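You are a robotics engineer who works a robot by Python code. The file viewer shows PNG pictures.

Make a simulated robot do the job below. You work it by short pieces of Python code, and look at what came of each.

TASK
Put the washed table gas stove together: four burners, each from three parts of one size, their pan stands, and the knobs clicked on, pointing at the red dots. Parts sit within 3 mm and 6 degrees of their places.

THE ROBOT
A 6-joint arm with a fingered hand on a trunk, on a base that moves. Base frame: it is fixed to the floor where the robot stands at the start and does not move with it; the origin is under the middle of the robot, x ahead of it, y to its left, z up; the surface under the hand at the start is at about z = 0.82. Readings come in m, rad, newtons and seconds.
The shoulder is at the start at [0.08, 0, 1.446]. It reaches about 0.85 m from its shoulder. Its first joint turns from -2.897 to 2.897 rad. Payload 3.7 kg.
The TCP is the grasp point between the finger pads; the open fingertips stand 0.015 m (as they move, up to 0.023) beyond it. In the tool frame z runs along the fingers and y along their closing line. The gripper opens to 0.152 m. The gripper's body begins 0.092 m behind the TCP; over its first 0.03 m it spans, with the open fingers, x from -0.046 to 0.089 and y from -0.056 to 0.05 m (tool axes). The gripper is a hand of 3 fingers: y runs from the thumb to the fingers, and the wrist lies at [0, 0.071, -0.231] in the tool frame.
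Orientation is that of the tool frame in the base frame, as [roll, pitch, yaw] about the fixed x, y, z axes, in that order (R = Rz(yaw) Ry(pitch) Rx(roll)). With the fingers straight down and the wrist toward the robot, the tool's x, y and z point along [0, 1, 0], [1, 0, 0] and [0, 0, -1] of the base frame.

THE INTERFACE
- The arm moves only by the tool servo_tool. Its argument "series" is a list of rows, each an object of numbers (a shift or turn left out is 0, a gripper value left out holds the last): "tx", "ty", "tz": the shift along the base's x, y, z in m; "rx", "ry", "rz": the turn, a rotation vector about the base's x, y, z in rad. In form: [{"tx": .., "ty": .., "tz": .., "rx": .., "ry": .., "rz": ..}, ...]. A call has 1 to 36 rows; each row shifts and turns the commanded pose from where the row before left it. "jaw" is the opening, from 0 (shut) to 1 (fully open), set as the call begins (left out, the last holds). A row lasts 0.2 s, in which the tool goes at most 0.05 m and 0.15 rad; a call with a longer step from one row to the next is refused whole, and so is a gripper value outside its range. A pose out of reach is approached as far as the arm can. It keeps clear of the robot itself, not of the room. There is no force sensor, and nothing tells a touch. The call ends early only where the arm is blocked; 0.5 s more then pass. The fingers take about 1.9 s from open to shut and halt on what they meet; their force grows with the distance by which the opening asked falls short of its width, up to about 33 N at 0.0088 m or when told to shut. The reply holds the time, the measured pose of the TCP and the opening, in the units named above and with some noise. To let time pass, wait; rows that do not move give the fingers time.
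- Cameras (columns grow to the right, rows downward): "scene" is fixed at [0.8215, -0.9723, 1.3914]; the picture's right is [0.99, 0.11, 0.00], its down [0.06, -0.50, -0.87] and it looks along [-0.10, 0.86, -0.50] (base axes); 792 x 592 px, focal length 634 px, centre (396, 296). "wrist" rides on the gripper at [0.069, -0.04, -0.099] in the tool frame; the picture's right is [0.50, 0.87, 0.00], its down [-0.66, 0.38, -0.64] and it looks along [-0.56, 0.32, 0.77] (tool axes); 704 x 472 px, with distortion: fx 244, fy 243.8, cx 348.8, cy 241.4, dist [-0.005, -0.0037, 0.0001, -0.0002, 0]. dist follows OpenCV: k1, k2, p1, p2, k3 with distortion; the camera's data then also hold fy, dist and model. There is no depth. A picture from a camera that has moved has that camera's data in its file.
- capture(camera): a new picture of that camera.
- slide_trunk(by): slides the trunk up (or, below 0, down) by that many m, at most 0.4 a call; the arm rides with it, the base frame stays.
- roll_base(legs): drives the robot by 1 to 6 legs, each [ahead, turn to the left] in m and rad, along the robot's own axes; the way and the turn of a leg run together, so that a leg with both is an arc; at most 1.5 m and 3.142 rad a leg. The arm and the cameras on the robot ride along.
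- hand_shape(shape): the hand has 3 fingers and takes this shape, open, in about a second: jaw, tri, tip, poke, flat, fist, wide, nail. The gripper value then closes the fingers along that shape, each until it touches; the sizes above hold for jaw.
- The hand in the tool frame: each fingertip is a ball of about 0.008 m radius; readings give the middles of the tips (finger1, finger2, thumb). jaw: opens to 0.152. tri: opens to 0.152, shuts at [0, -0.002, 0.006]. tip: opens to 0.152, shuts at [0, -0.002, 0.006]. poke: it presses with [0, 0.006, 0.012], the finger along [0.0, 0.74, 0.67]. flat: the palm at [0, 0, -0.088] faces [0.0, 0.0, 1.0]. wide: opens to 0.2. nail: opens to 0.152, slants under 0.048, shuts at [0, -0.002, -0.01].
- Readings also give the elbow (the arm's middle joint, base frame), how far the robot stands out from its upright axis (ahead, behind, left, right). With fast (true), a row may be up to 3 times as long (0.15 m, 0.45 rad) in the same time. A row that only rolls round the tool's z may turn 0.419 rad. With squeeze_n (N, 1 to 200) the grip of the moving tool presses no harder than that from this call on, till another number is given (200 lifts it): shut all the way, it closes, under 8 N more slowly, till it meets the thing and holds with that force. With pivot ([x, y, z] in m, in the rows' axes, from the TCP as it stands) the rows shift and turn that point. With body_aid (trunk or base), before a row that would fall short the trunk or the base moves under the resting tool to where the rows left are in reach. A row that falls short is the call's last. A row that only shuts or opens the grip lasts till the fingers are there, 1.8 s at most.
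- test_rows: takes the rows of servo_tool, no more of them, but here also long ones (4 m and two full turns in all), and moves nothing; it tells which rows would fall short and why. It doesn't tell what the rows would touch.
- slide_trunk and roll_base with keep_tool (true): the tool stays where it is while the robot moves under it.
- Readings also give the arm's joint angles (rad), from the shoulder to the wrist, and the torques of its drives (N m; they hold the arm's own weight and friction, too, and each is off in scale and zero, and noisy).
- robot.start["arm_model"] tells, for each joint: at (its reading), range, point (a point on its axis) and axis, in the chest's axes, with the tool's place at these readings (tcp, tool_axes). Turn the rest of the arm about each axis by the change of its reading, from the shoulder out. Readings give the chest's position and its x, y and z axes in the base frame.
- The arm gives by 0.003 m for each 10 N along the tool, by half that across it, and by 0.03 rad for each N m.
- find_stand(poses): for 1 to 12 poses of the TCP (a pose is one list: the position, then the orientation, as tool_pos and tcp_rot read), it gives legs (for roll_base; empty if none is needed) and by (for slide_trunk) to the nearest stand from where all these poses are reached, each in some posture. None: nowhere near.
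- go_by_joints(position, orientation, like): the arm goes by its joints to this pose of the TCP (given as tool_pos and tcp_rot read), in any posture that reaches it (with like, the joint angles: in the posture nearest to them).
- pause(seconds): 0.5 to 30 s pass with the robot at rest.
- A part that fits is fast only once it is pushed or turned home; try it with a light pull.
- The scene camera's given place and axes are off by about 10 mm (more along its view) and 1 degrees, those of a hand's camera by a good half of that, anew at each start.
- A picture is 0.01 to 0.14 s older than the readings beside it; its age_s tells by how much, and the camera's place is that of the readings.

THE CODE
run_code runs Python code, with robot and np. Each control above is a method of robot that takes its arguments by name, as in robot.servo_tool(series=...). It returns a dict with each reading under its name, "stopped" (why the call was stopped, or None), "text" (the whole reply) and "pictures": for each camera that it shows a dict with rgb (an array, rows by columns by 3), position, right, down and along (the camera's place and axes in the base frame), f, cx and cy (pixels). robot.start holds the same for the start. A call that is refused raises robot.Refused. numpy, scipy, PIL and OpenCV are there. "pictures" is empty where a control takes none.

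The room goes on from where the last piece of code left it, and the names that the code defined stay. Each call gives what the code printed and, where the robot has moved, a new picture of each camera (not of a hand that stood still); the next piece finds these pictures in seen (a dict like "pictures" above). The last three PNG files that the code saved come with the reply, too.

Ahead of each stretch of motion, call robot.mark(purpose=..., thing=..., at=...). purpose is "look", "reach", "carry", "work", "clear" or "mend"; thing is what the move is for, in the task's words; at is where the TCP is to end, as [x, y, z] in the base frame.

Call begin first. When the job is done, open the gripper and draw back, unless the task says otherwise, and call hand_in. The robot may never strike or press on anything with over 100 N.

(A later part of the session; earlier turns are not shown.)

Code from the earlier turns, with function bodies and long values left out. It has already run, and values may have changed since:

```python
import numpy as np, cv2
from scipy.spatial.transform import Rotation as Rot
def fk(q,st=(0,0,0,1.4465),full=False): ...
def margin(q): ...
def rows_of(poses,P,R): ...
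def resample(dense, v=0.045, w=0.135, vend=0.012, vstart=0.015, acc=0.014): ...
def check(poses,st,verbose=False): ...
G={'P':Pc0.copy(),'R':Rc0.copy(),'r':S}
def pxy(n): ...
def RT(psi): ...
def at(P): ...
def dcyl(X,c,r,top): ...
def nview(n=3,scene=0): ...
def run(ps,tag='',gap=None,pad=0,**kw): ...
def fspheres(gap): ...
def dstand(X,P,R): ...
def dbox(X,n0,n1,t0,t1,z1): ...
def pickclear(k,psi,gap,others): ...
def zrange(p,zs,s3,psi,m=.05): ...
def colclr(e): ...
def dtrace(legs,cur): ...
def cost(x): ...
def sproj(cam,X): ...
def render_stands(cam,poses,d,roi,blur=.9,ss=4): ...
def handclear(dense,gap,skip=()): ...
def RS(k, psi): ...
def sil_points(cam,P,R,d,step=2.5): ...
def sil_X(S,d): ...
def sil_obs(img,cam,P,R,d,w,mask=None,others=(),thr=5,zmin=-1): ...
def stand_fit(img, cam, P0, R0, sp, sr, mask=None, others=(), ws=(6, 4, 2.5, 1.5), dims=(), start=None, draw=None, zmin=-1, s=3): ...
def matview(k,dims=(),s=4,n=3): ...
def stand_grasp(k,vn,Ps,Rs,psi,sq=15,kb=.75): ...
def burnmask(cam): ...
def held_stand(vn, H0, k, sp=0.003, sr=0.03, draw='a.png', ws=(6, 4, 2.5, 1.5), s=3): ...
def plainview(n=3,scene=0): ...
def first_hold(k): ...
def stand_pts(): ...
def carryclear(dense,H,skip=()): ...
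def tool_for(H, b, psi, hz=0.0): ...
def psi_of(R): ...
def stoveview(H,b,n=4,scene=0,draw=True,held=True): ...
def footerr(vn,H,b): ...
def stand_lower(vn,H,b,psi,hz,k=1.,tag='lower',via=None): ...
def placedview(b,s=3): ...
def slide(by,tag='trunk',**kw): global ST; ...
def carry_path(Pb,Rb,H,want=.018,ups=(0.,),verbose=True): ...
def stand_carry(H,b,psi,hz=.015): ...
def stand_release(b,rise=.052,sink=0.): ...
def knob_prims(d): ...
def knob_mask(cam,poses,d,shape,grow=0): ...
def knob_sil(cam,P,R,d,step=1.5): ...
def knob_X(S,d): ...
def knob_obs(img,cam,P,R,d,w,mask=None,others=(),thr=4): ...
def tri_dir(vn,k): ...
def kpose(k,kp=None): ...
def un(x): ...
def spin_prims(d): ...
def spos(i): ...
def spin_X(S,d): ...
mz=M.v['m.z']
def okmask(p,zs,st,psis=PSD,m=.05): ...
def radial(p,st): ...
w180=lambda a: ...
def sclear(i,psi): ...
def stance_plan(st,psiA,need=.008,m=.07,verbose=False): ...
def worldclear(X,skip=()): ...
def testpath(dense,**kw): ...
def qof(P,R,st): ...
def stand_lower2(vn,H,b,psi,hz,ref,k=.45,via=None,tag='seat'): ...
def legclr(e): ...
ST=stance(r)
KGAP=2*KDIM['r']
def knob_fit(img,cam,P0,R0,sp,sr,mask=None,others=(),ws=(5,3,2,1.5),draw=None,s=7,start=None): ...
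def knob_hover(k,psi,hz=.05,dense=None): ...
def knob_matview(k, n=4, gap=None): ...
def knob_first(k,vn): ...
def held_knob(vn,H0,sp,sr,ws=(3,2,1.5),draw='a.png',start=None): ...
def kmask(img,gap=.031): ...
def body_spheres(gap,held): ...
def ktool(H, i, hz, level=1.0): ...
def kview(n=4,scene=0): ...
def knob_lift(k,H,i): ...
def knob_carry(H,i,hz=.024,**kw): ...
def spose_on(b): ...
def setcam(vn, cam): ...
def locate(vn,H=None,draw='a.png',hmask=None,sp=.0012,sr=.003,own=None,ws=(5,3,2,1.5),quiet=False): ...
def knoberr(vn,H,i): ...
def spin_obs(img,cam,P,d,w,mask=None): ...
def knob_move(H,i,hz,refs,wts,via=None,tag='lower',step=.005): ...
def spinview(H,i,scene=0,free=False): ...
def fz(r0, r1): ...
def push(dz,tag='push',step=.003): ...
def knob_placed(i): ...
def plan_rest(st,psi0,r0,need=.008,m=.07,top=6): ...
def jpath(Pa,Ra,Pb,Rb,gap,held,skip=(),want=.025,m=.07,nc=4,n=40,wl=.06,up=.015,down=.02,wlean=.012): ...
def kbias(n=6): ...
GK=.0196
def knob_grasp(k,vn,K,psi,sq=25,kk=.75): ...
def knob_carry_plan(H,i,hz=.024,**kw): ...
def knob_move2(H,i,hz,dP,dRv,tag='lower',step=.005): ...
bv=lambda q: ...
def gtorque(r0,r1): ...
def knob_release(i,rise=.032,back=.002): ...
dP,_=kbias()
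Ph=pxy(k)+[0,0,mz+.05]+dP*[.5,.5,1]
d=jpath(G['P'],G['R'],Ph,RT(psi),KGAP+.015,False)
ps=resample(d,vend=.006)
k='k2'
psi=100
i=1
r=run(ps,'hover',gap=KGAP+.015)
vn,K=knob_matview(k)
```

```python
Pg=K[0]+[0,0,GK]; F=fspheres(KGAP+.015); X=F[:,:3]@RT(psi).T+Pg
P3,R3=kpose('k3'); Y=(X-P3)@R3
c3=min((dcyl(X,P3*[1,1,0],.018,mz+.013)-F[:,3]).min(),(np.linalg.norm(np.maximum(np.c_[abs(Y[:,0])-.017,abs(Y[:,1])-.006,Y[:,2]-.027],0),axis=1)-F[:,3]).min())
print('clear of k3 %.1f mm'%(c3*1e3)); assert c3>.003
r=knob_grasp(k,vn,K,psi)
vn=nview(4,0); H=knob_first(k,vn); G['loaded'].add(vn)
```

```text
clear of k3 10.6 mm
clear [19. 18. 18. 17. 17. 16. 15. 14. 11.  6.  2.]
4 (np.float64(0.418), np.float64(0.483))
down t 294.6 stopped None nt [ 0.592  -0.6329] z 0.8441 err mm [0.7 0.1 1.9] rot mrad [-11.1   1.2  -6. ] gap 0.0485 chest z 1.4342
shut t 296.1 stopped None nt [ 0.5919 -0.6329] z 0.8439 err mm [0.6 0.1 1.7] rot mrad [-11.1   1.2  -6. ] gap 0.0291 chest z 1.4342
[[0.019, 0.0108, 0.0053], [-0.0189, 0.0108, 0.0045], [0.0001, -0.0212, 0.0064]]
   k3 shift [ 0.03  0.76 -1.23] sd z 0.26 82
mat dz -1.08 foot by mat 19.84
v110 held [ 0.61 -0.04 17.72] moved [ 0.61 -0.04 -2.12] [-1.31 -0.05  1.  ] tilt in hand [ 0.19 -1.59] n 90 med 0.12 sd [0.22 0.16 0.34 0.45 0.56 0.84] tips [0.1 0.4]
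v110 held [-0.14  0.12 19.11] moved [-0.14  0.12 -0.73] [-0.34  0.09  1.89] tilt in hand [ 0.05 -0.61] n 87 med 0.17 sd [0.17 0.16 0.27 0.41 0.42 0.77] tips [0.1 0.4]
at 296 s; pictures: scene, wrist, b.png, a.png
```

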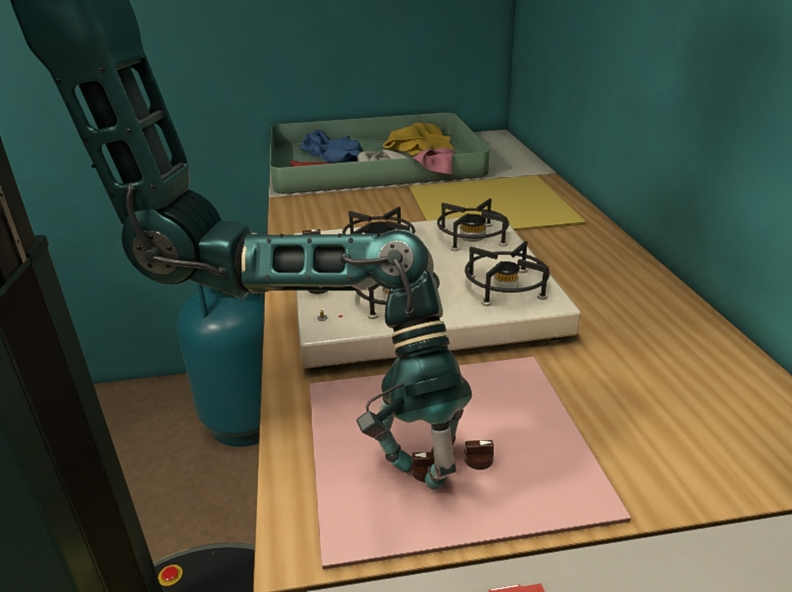

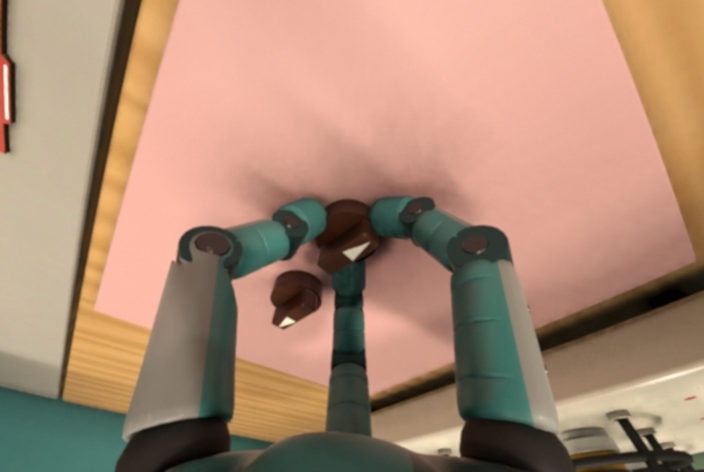

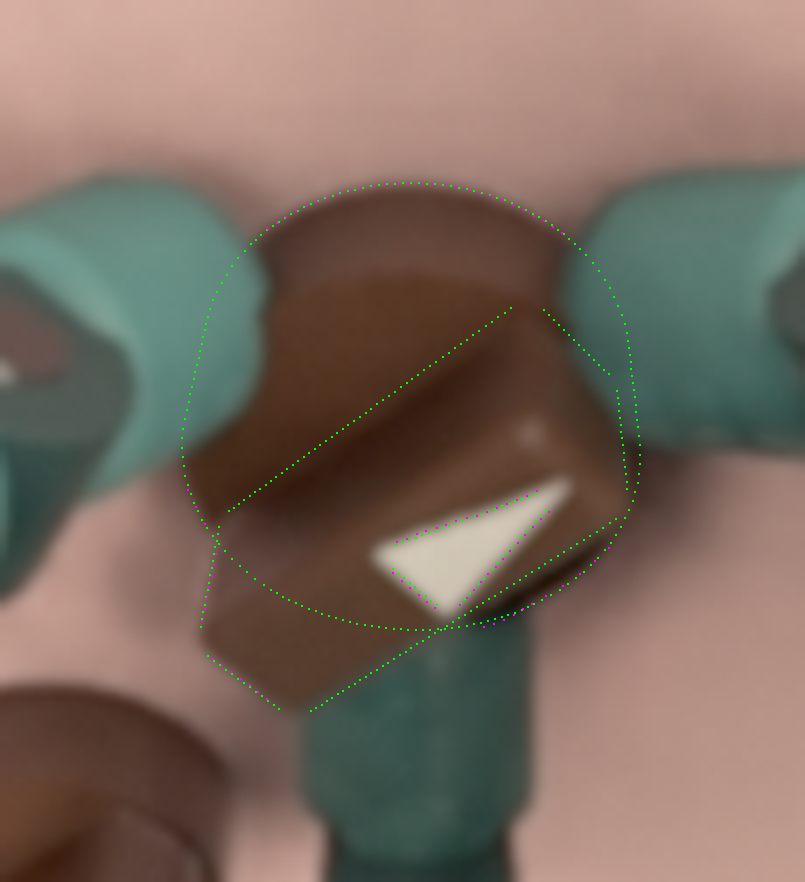

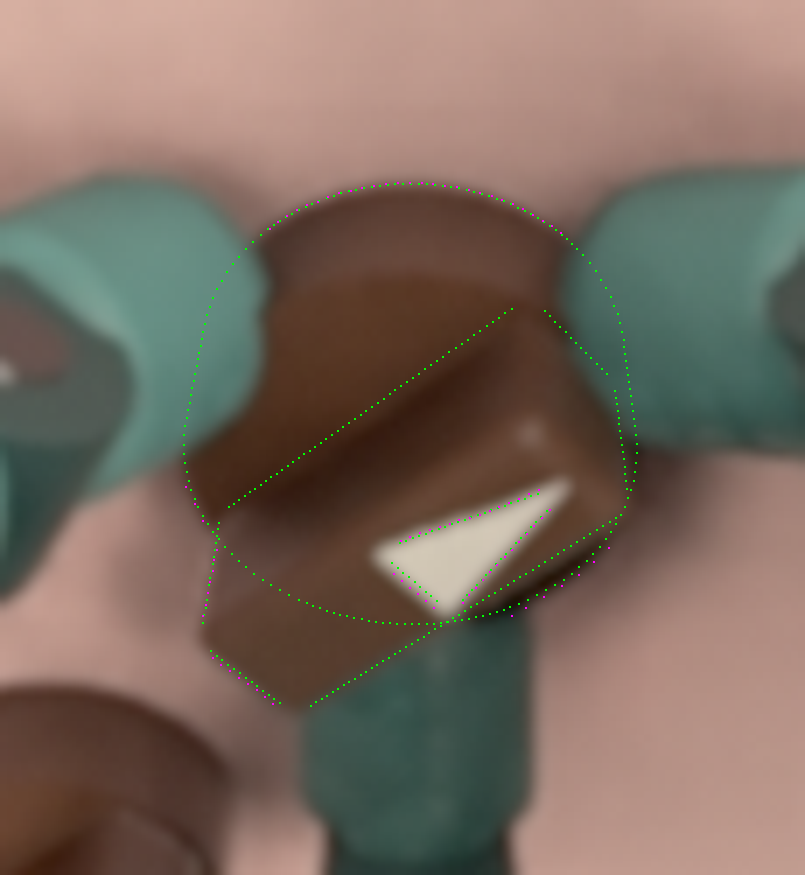

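```python
H0k=H
H=knob_lift(k,H,i)
print(H[0]*1e3)
```

```text
lift t 297.1 stopped None nt [ 0.5919 -0.6327] z 0.8634 err mm [0.5 0.3 1.2] rot mrad [-11.1   1.2  -6. ] gap 0.0291 chest z 1.4342
[[0.019, 0.0108, 0.0053], [-0.0189, 0.0108, 0.0045], [0.0001, -0.0212, 0.0064]]
v111 held [ 0.61 -0.09 17.98] moved [ 0.75 -0.22 -1.13] [-0.62  0.21 -0.87] tilt in hand [-0.17 -1.23] n 92 med 0.12 sd [0.22 0.16 0.27 0.39 0.58 1.12] tips [0.1 0.4]
[ 0.6114 -0.0943 17.9761]
at 297 s; pictures: scene, wrist, c.png
```

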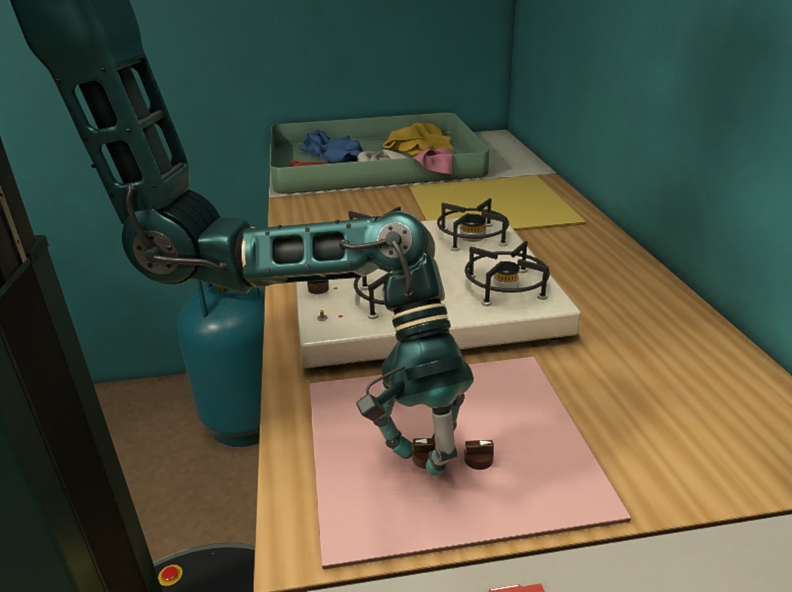

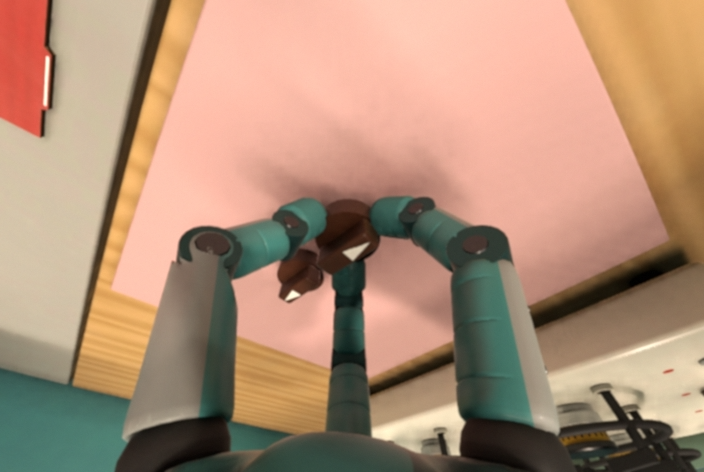

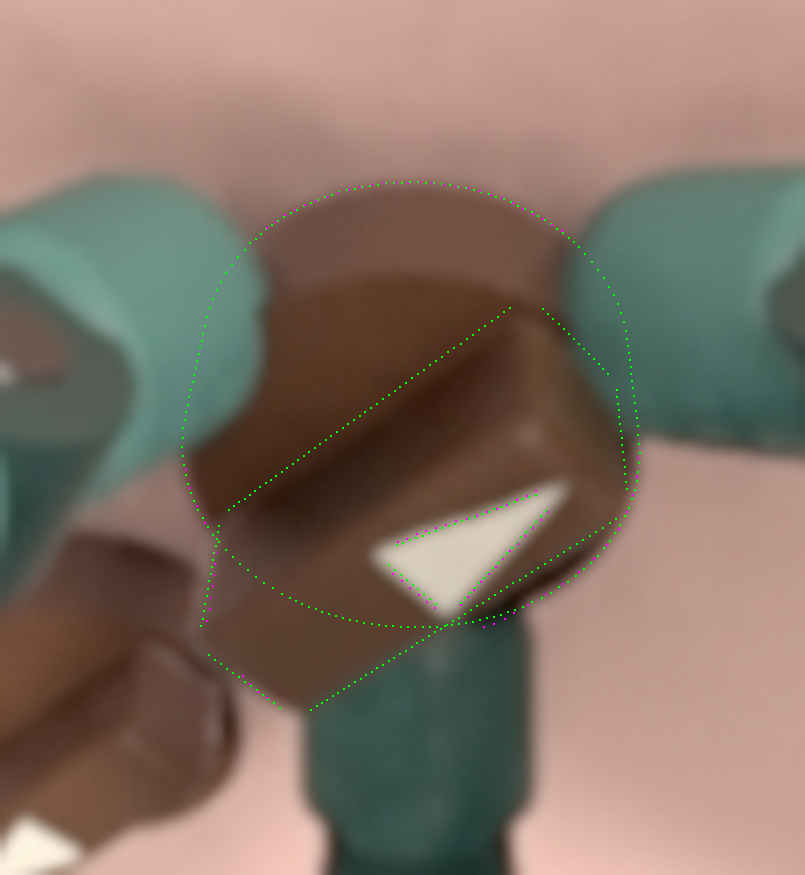

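```python
Hf=H
H=(.7*Hf[0]+.3*H0k[0],Rot.from_rotvec(.3*Rot.from_matrix(H0k[1]@Hf[1].T).as_rotvec()).as_matrix()@Hf[1])
print(H[0]*1e3)
ps=knob_carry_plan(H,i)
print([round(psi_of(R_)) for _,R_ in ps]); print([round(float(np.degrees(np.arccos(-R_[2,2])))) for _,R_ in ps])
```

```text
[ 0.3855 -0.0291 18.3157]
psi -71.20226634080305
len 0.515 direct 0.484 top 0.962 lean 38 margin 0.068 clear [16 28 36 43 47 50 37 25 30 23 38 27 22 23 21] 5 min mid 20
[[0.591, -0.633, 0.862], [0.585, -0.606, 0.88], [0.579, -0.56, 0.893], [0.573, -0.511, 0.906], [0.56, -0.461, 0.923], [0.541, -0.411, 0.946], [0.521, -0.356, 0.96], [0.506, -0.298, 0.96], [0.5, -0.24, 0.951], [0.494, -0.185, 0.939]]
29 (np.float64(0.068), np.float64(0.46)) every row is in reach
fingertips at the last pose, as now be
[97, 92, 86, 79, 72, 65, 58, 52, 45, 38, 32, 24, 16, 8, -2, -11, -21, -30, -38, -46, -53, -58, -62, -64, -65, -68, -70, -71, -71]
[1, 3, 6, 9, 12, 15, 18, 21, 24, 27, 30, 33, 35, 36, 37, 38, 38, 37, 35, 32, 29, 25, 19, 13, 8, 4, 1, 1, 1]
at 297 s; pictures: scene, wrist
```

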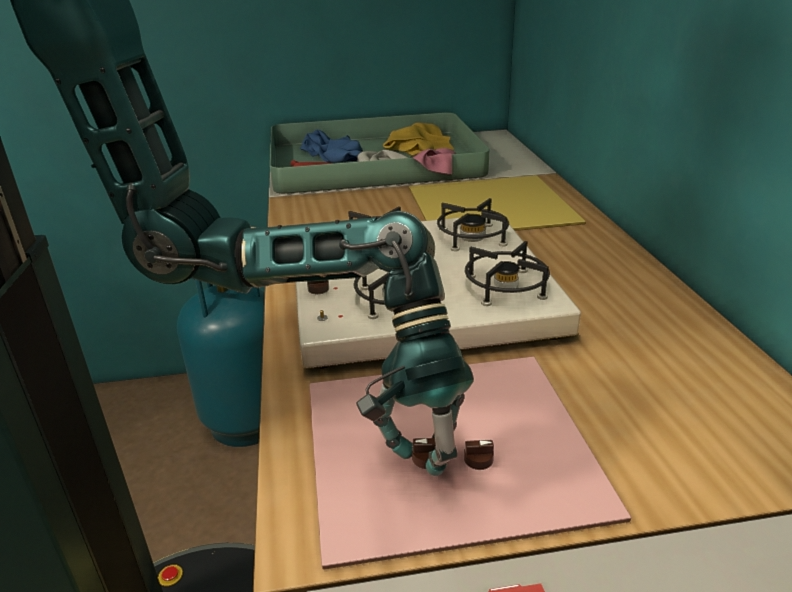

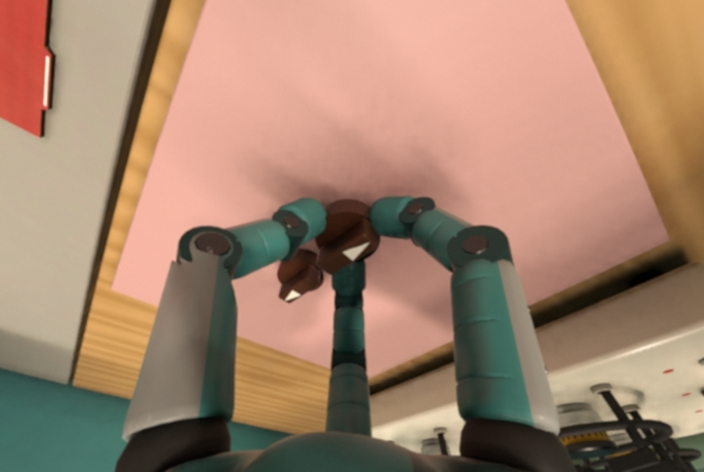

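```python
W=np.array([p_+R_@[0,0.071,-0.231] for p_,R_ in ps]); print('wrist z min %.3f'%W[:,2].min())
o=fk(qof(*ps[15],ST),ST); print(len(o))
if len(o)>2:
    E=np.array([np.array(fk(qof(p_,R_,ST),ST)[2])[:,2] for p_,R_ in ps]) if np.ndim(o[2])==2 else None
    if E is not None: print(E.min(0).round(3))
assert W[:,2].min()>1.03
r=run(ps,'carry'); print(r['fingertips'])
vn,H1=spinview(H,i); KV0=[vn]
```

```text
wrist z min 1.102
2
carry t 303.4 stopped None nt [ 0.4888 -0.1625] z 0.9220 err mm [-1.9 -0.2  3.8] rot mrad [ 6.5  3.6 -7. ] gap 0.0301 chest z 1.4342
[[0.019, 0.0108, 0.0053], [-0.0189, 0.0108, 0.0045], [-0.0003, -0.0209, 0.0054]]
v112 held [ 0.61  0.34 18.16] moved [ 0.22  0.37 -0.16] [0.7  0.23 0.15] tilt in hand [-0.34 -0.35] n 83 med 0.09 sd [0.12 0.1  0.19 0.25 0.28 0.62] tips [0.1 0.6]
v112 A(243):0.28 C(273):0.35 d0:1.31 d1:0.59
  view [ 0.7 -1.  -0.5 -0.9  3.7  1.2] sd at tool [0.06 0.08 0.18] bias [ 0.42 -0.09 -3.54] [-8.1 -6.6  6.4]
  KNOB - spindle (n,t mm) [-0.92  0.47] foot over washer 23.09 yaw err -0.37 tilt (n,t) [ 0.22 -0.56]
at 303 s; pictures: scene, wrist, a.png, b.png
```

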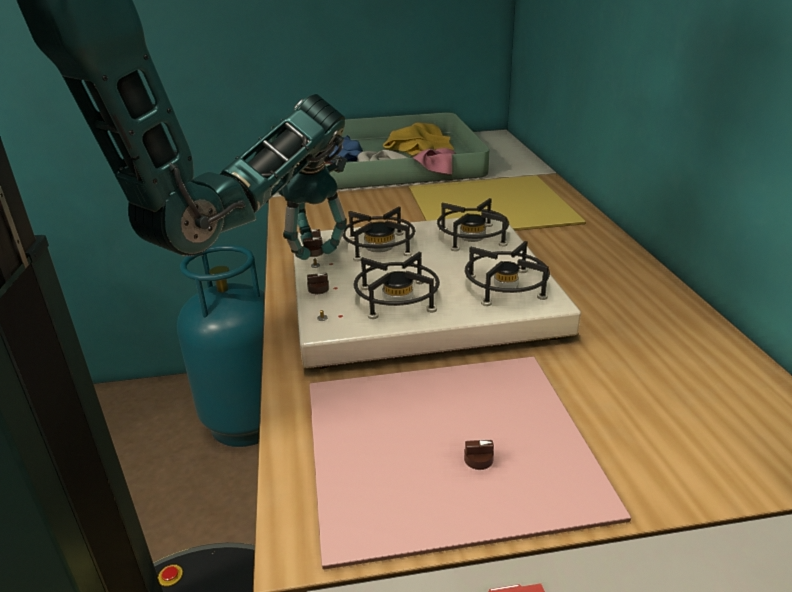

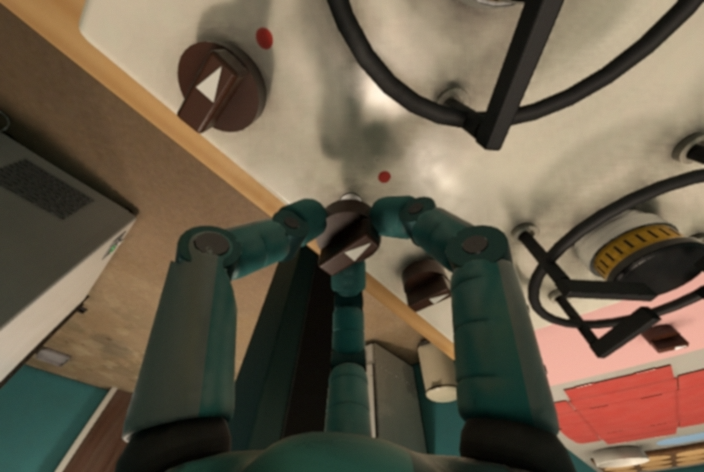

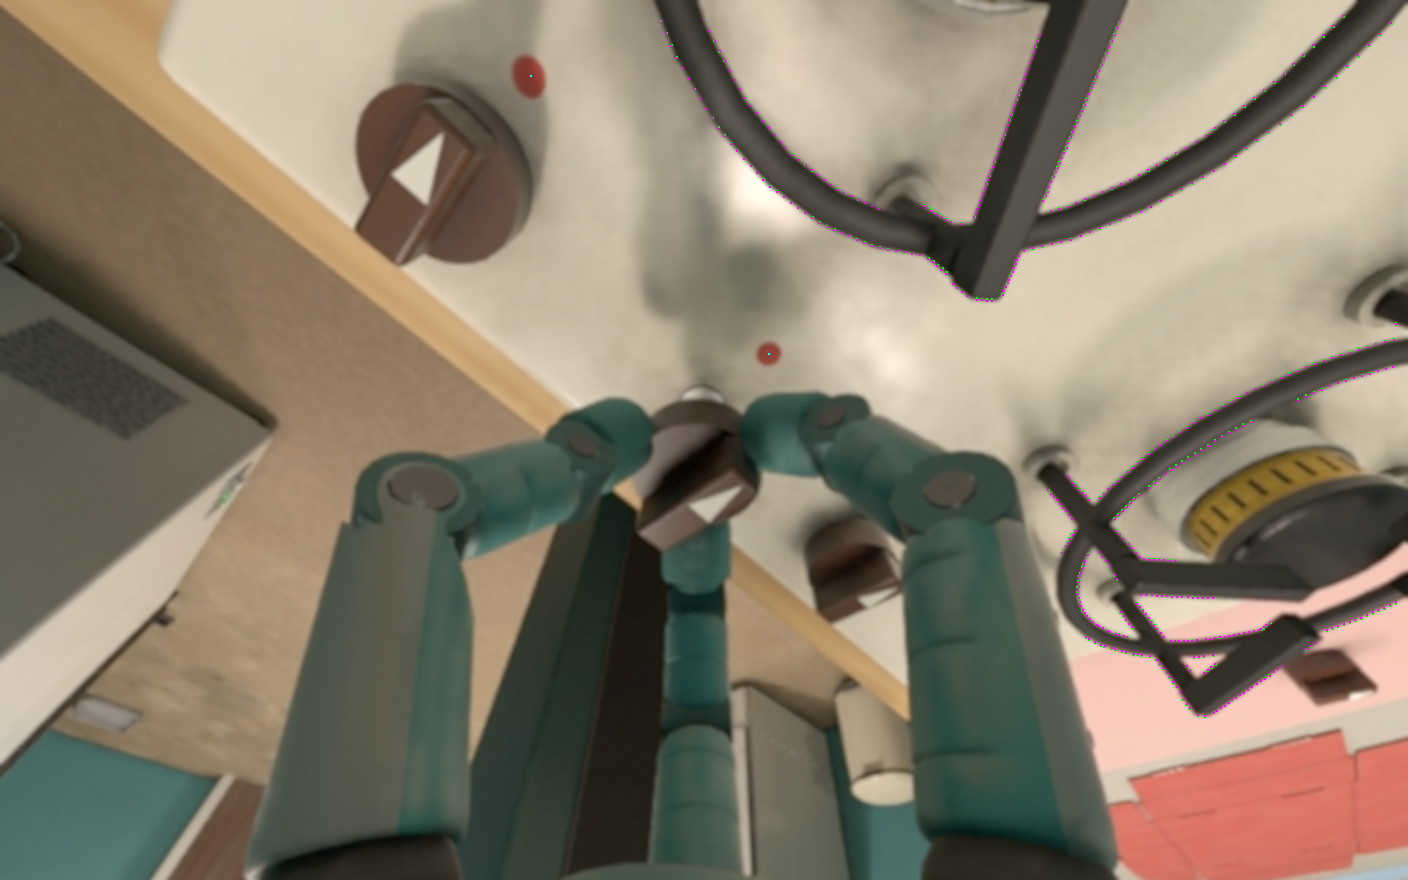

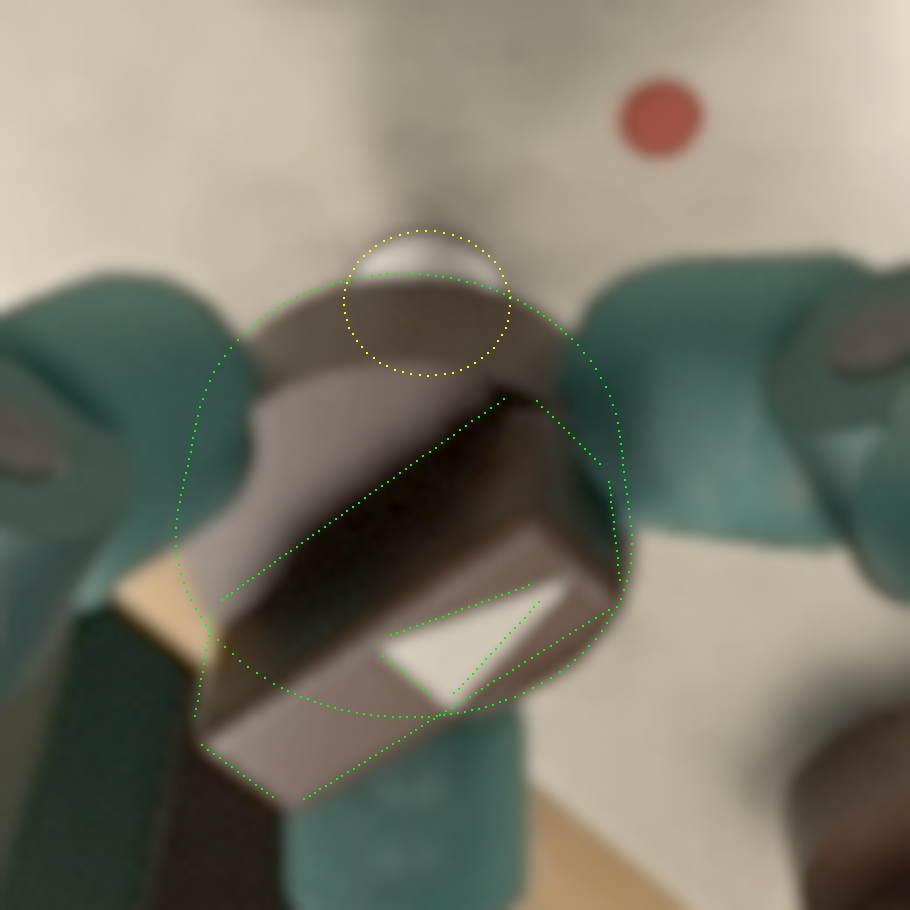

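```python
H2=held_knob(vn,H1,.002,[.05,.05,.1])
H=((H1[0]+H2[0])/2,H1[1]); knoberr(vn,H,i)
b,w=bv(vn); knob_move2(H,i,.0138,b*[.7,.7,1]+[0,0,.0004],w*.7)
vn,H1=spinview(H,i); KV0.append(vn)
```

```text
v112 held [ 0.67  0.29 18.1 ] moved [ 0.06 -0.05 -0.05] [ 0.19  0.1  -0.45] tilt in hand [-0.44 -0.16] n 84 med 0.08 sd [0.15 0.15 0.28 0.31 0.38 0.65] tips [0.1 0.6]
  KNOB - spindle (n,t mm) [-0.57  0.22] foot over washer 23.26 yaw err -0.52 tilt (n,t) [ 0.22 -1.29]
bias used [ 0.29 -0.06 -3.14] move [ 0.3   0.35 -9.06] [-18.   -8.6   7.1] 3
lower t 304.5 stopped None nt [ 0.4919 -0.1647] z 0.9117 err mm [ 1.4 -1.8  2.6] rot mrad [ 9.6  0.2 -6.1] gap 0.0301 chest z 1.4342
v113 held [ 0.74  0.28 18.08] moved [ 0.1  -0.04 -0.05] [ 0.11  0.14 -0.17] tilt in hand [-0.48 -0.23] n 85 med 0.07 sd [0.13 0.11 0.19 0.23 0.29 0.43] tips [0.1 0.6]
v113 A(246):0.35 C(257):0.34 d0:0.92 d1:0.43
  view [-0.4  0.5 -0.1 -1.5  5.5  2.3] sd at tool [0.05 0.09 0.15] bias [-1.77  1.35 -4.41] [-10.3  -4.2   3.7]
  KNOB - spindle (n,t mm) [ 1.59 -1.88] foot over washer 15.07 yaw err 0.05 tilt (n,t) [-0.1  -0.25]
at 304 s; pictures: scene, wrist, a.png, b.png
```

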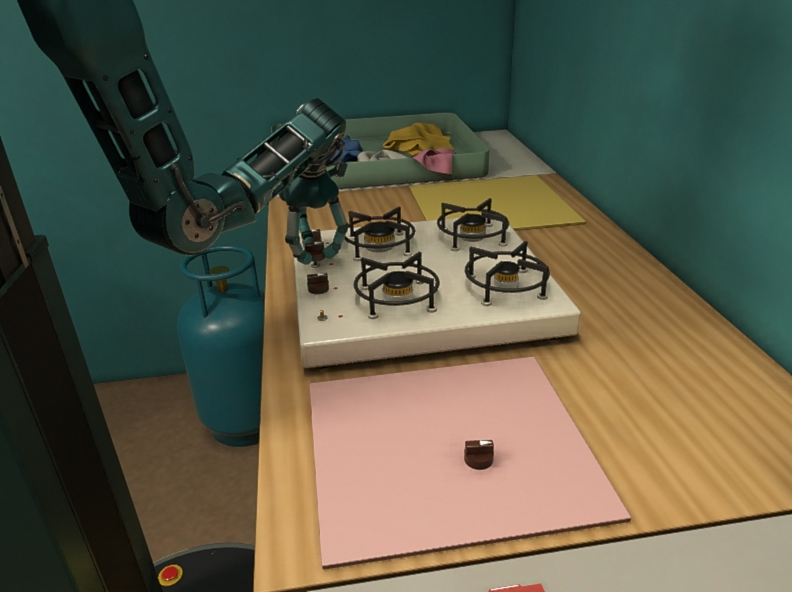

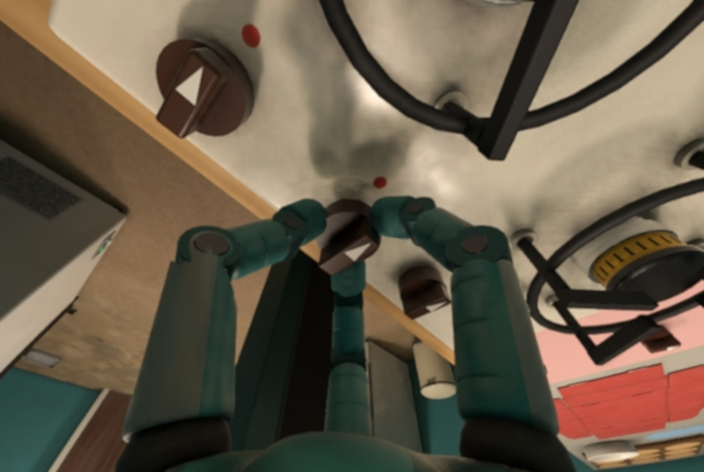

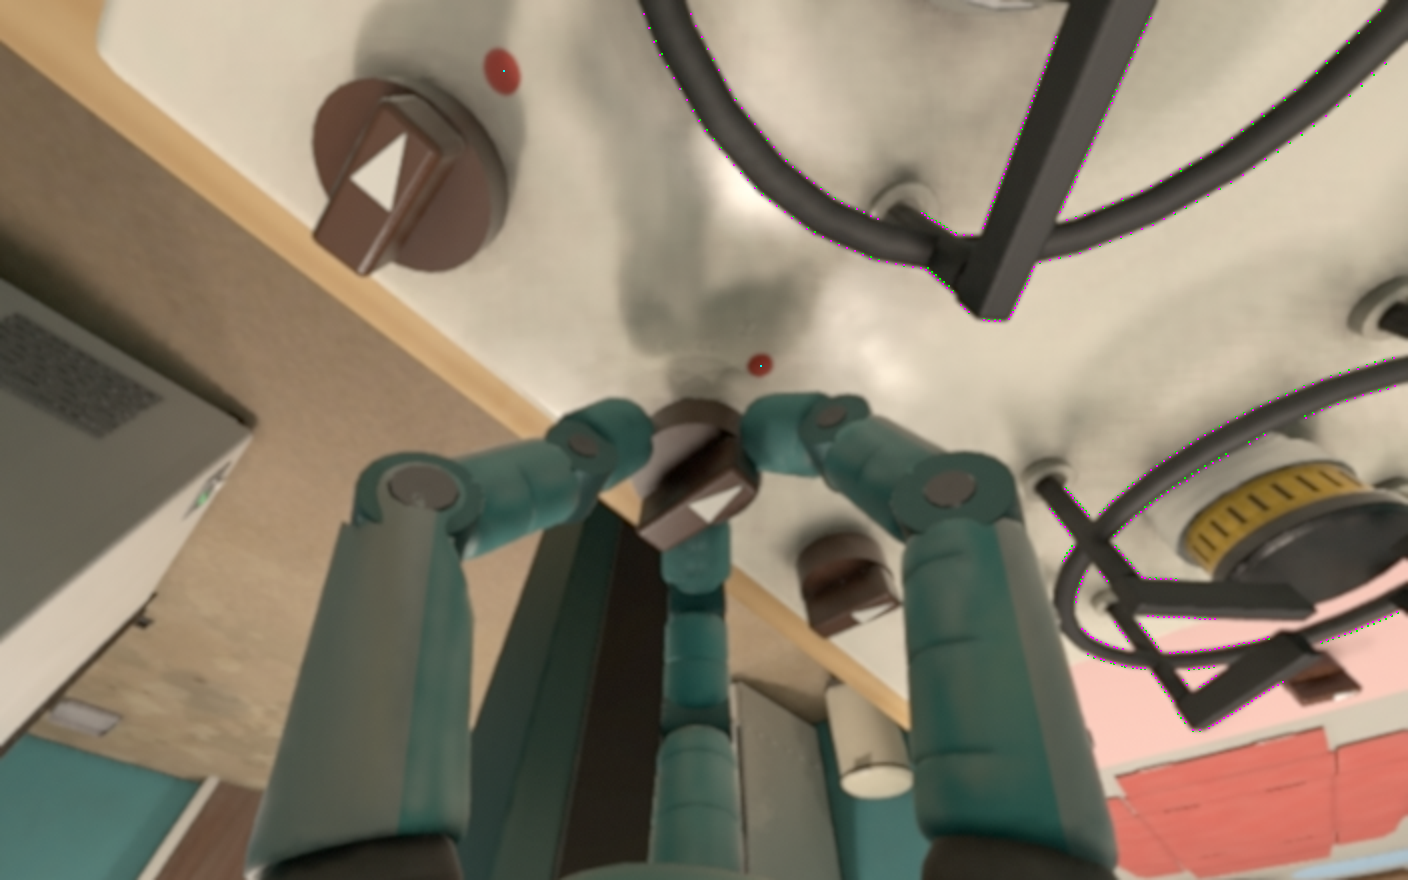

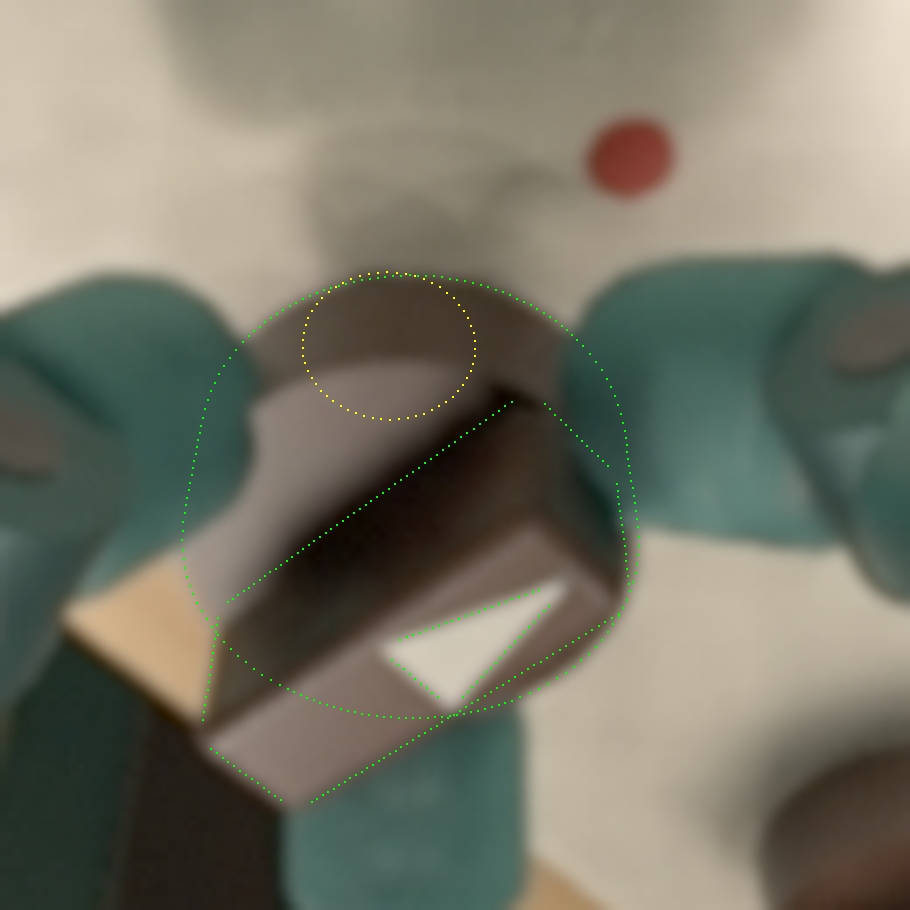

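```python
knob_move(H,i,.0135,KV0,[.15,.85],tag='trim')
vn,H1=spinview(H,i); KV0.append(vn)
```

```text
bias used [-1.44  1.13 -4.28] move [-1.74  1.19 -1.43] [-4.3  0.  -0.4] 1
trim t 305.2 stopped None nt [ 0.4903 -0.1625] z 0.9097 err mm [ 1.  -1.4  2. ] rot mrad [ 5.2 -0.1 -5.6] gap 0.0301 chest z 1.4342
v114 held [ 0.77  0.28 18.07] moved [ 0.13 -0.03 -0.06] [ 0.08  0.17 -0.14] tilt in hand [-0.51 -0.26] n 85 med 0.08 sd [0.14 0.11 0.2  0.23 0.29 0.43] tips [0.1 0.6]
v114 A(239):0.37 C(264):0.31 d0:0.87 d1:0.45
  view [-0.4 -0.6  0.3 -0.2  4.9  1.8] sd at tool [0.05 0.08 0.15] bias [-0.42  1.44 -3.66] [-5.3 -4.   3.4]
  KNOB - spindle (n,t mm) [-1.08 -0.08] foot over washer 12.88 yaw err 0.04 tilt (n,t) [0.04 0.26]
at 305 s; pictures: scene, wrist, a.png, b.png
```

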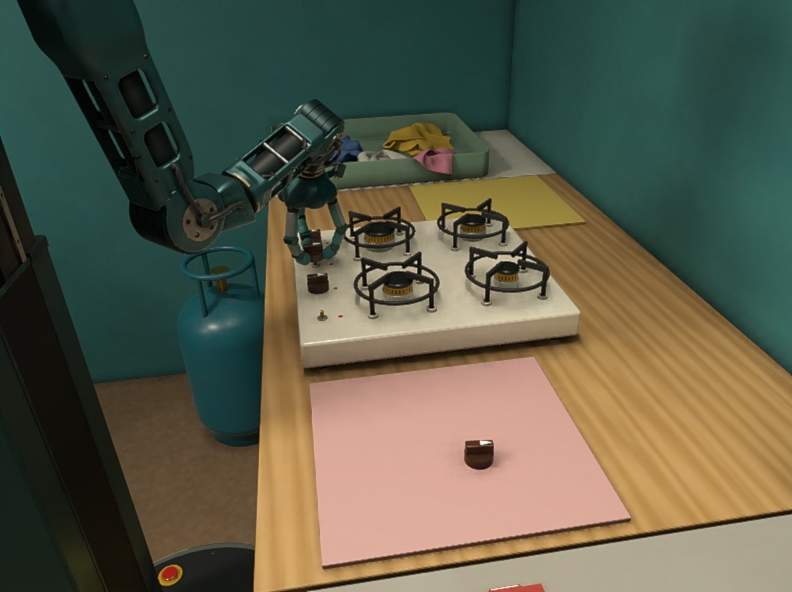

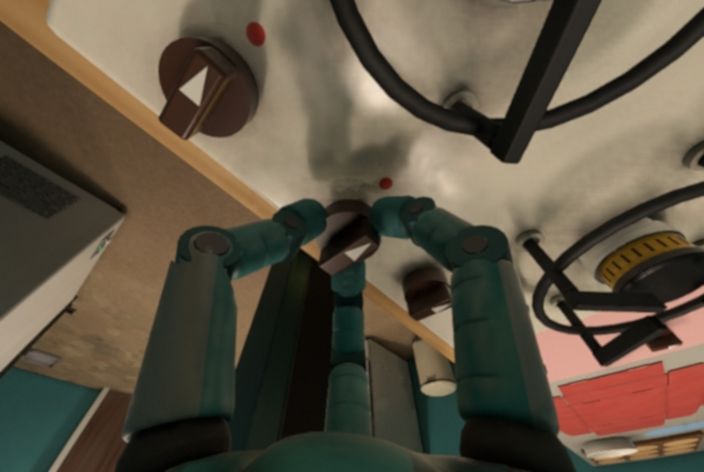

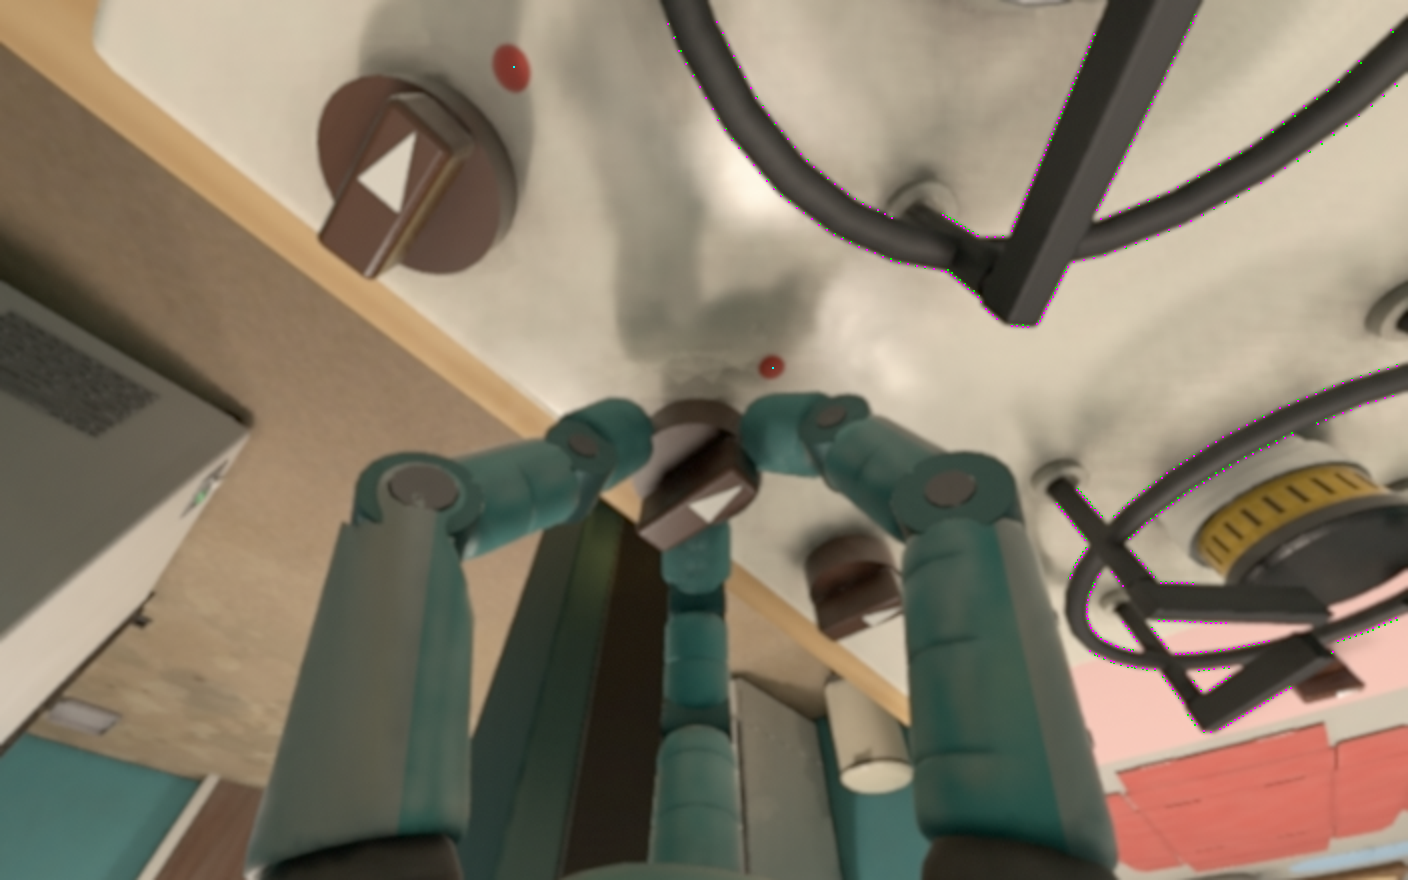

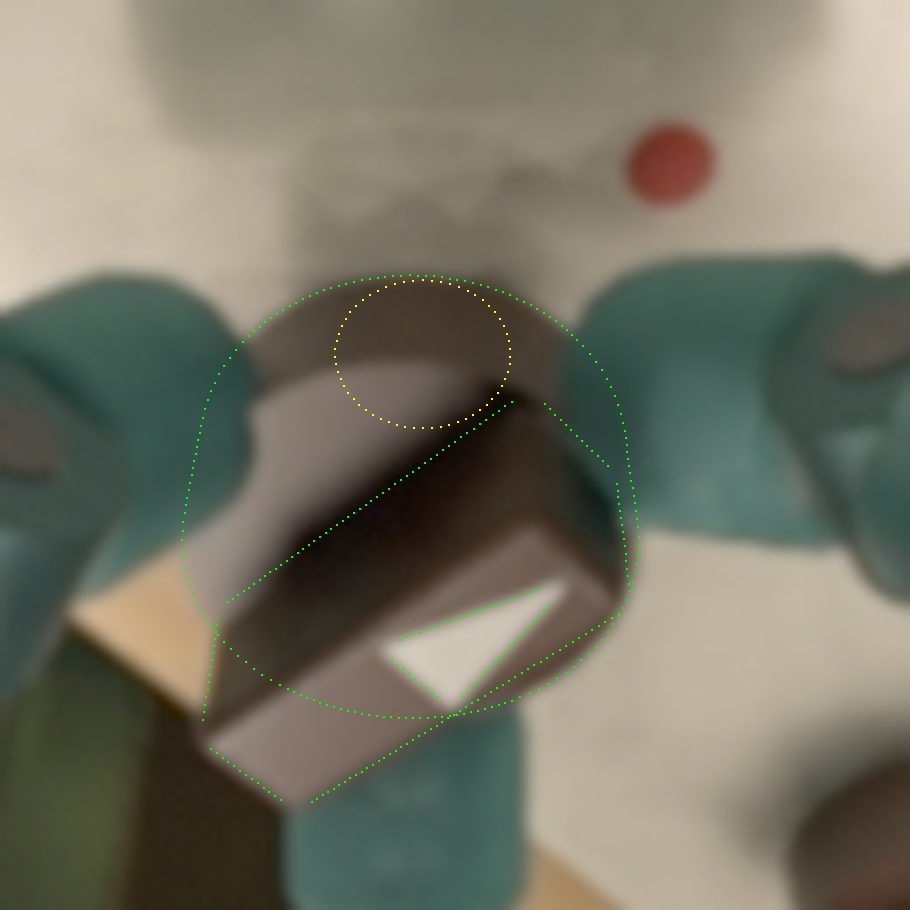

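```python
R0_=G['r']; robot.mark(purpose='work',thing='knob',at=at(ktool(H,i,0)[0]))
knob_move(H,i,.0065,KV0,[0,.15,.85],via=.0130,tag='onto',step=.003)
print('force',*[a.round(1) for a in fz(R0_,G['r'])],G['r']['fingertips'])
vn,H1=spinview(H,i,free=True); G['loaded'].add(vn); e,_,_=knoberr(vn,H,i)
```

```text
bias used [-0.63  1.42 -3.77] move [ 0.82  0.29 -6.49] [ 3.9  0.6 -0.7] 4
onto t 306.5 stopped None nt [ 0.4903 -0.1613] z 0.9066 err mm [-0.1 -0.5  5.4] rot mrad [ 4.2 -1.  -5. ] gap 0.0304 chest z 1.4327
force [ 0.4 -2.5  5.9] [-0.6 -1.  -1.4 -0.3  0.1 -0.1] [[0.019, 0.0108, 0.0053], [-0.0189, 0.0108, 0.0045], [-0.0003, -0.0209, 0.0054]]
v115 held [ 0.72  0.32 17.62] moved [ 0.08  0.01 -0.51] [-0.12 -0.18 -0.26] tilt in hand [-0.16 -0.46] n 86 med 0.08 sd [0.21 0.17 0.31 0.29 0.41 0.47] tips [0.1 0.6]
v115 A(241):0.37 C(257):0.31 d0:1.02 d1:0.73
  view [ 0.2 -0.6 -0.5  1.3  4.2  0. ] sd at tool [0.05 0.07 0.14] bias [-0.79  0.62 -7.12] [-4.1 -2.5  3. ]
  KNOB - spindle (n,t mm) [0.48 0.69] foot over washer 10.36 yaw err 0.29 tilt (n,t) [0.08 0.3 ]
  KNOB - spindle (n,t mm) [0.4  0.68] foot over washer 9.85 yaw err 0.02 tilt (n,t) [-0.05  0.14]
at 306 s; pictures: scene, wrist, a.png, b.png
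```

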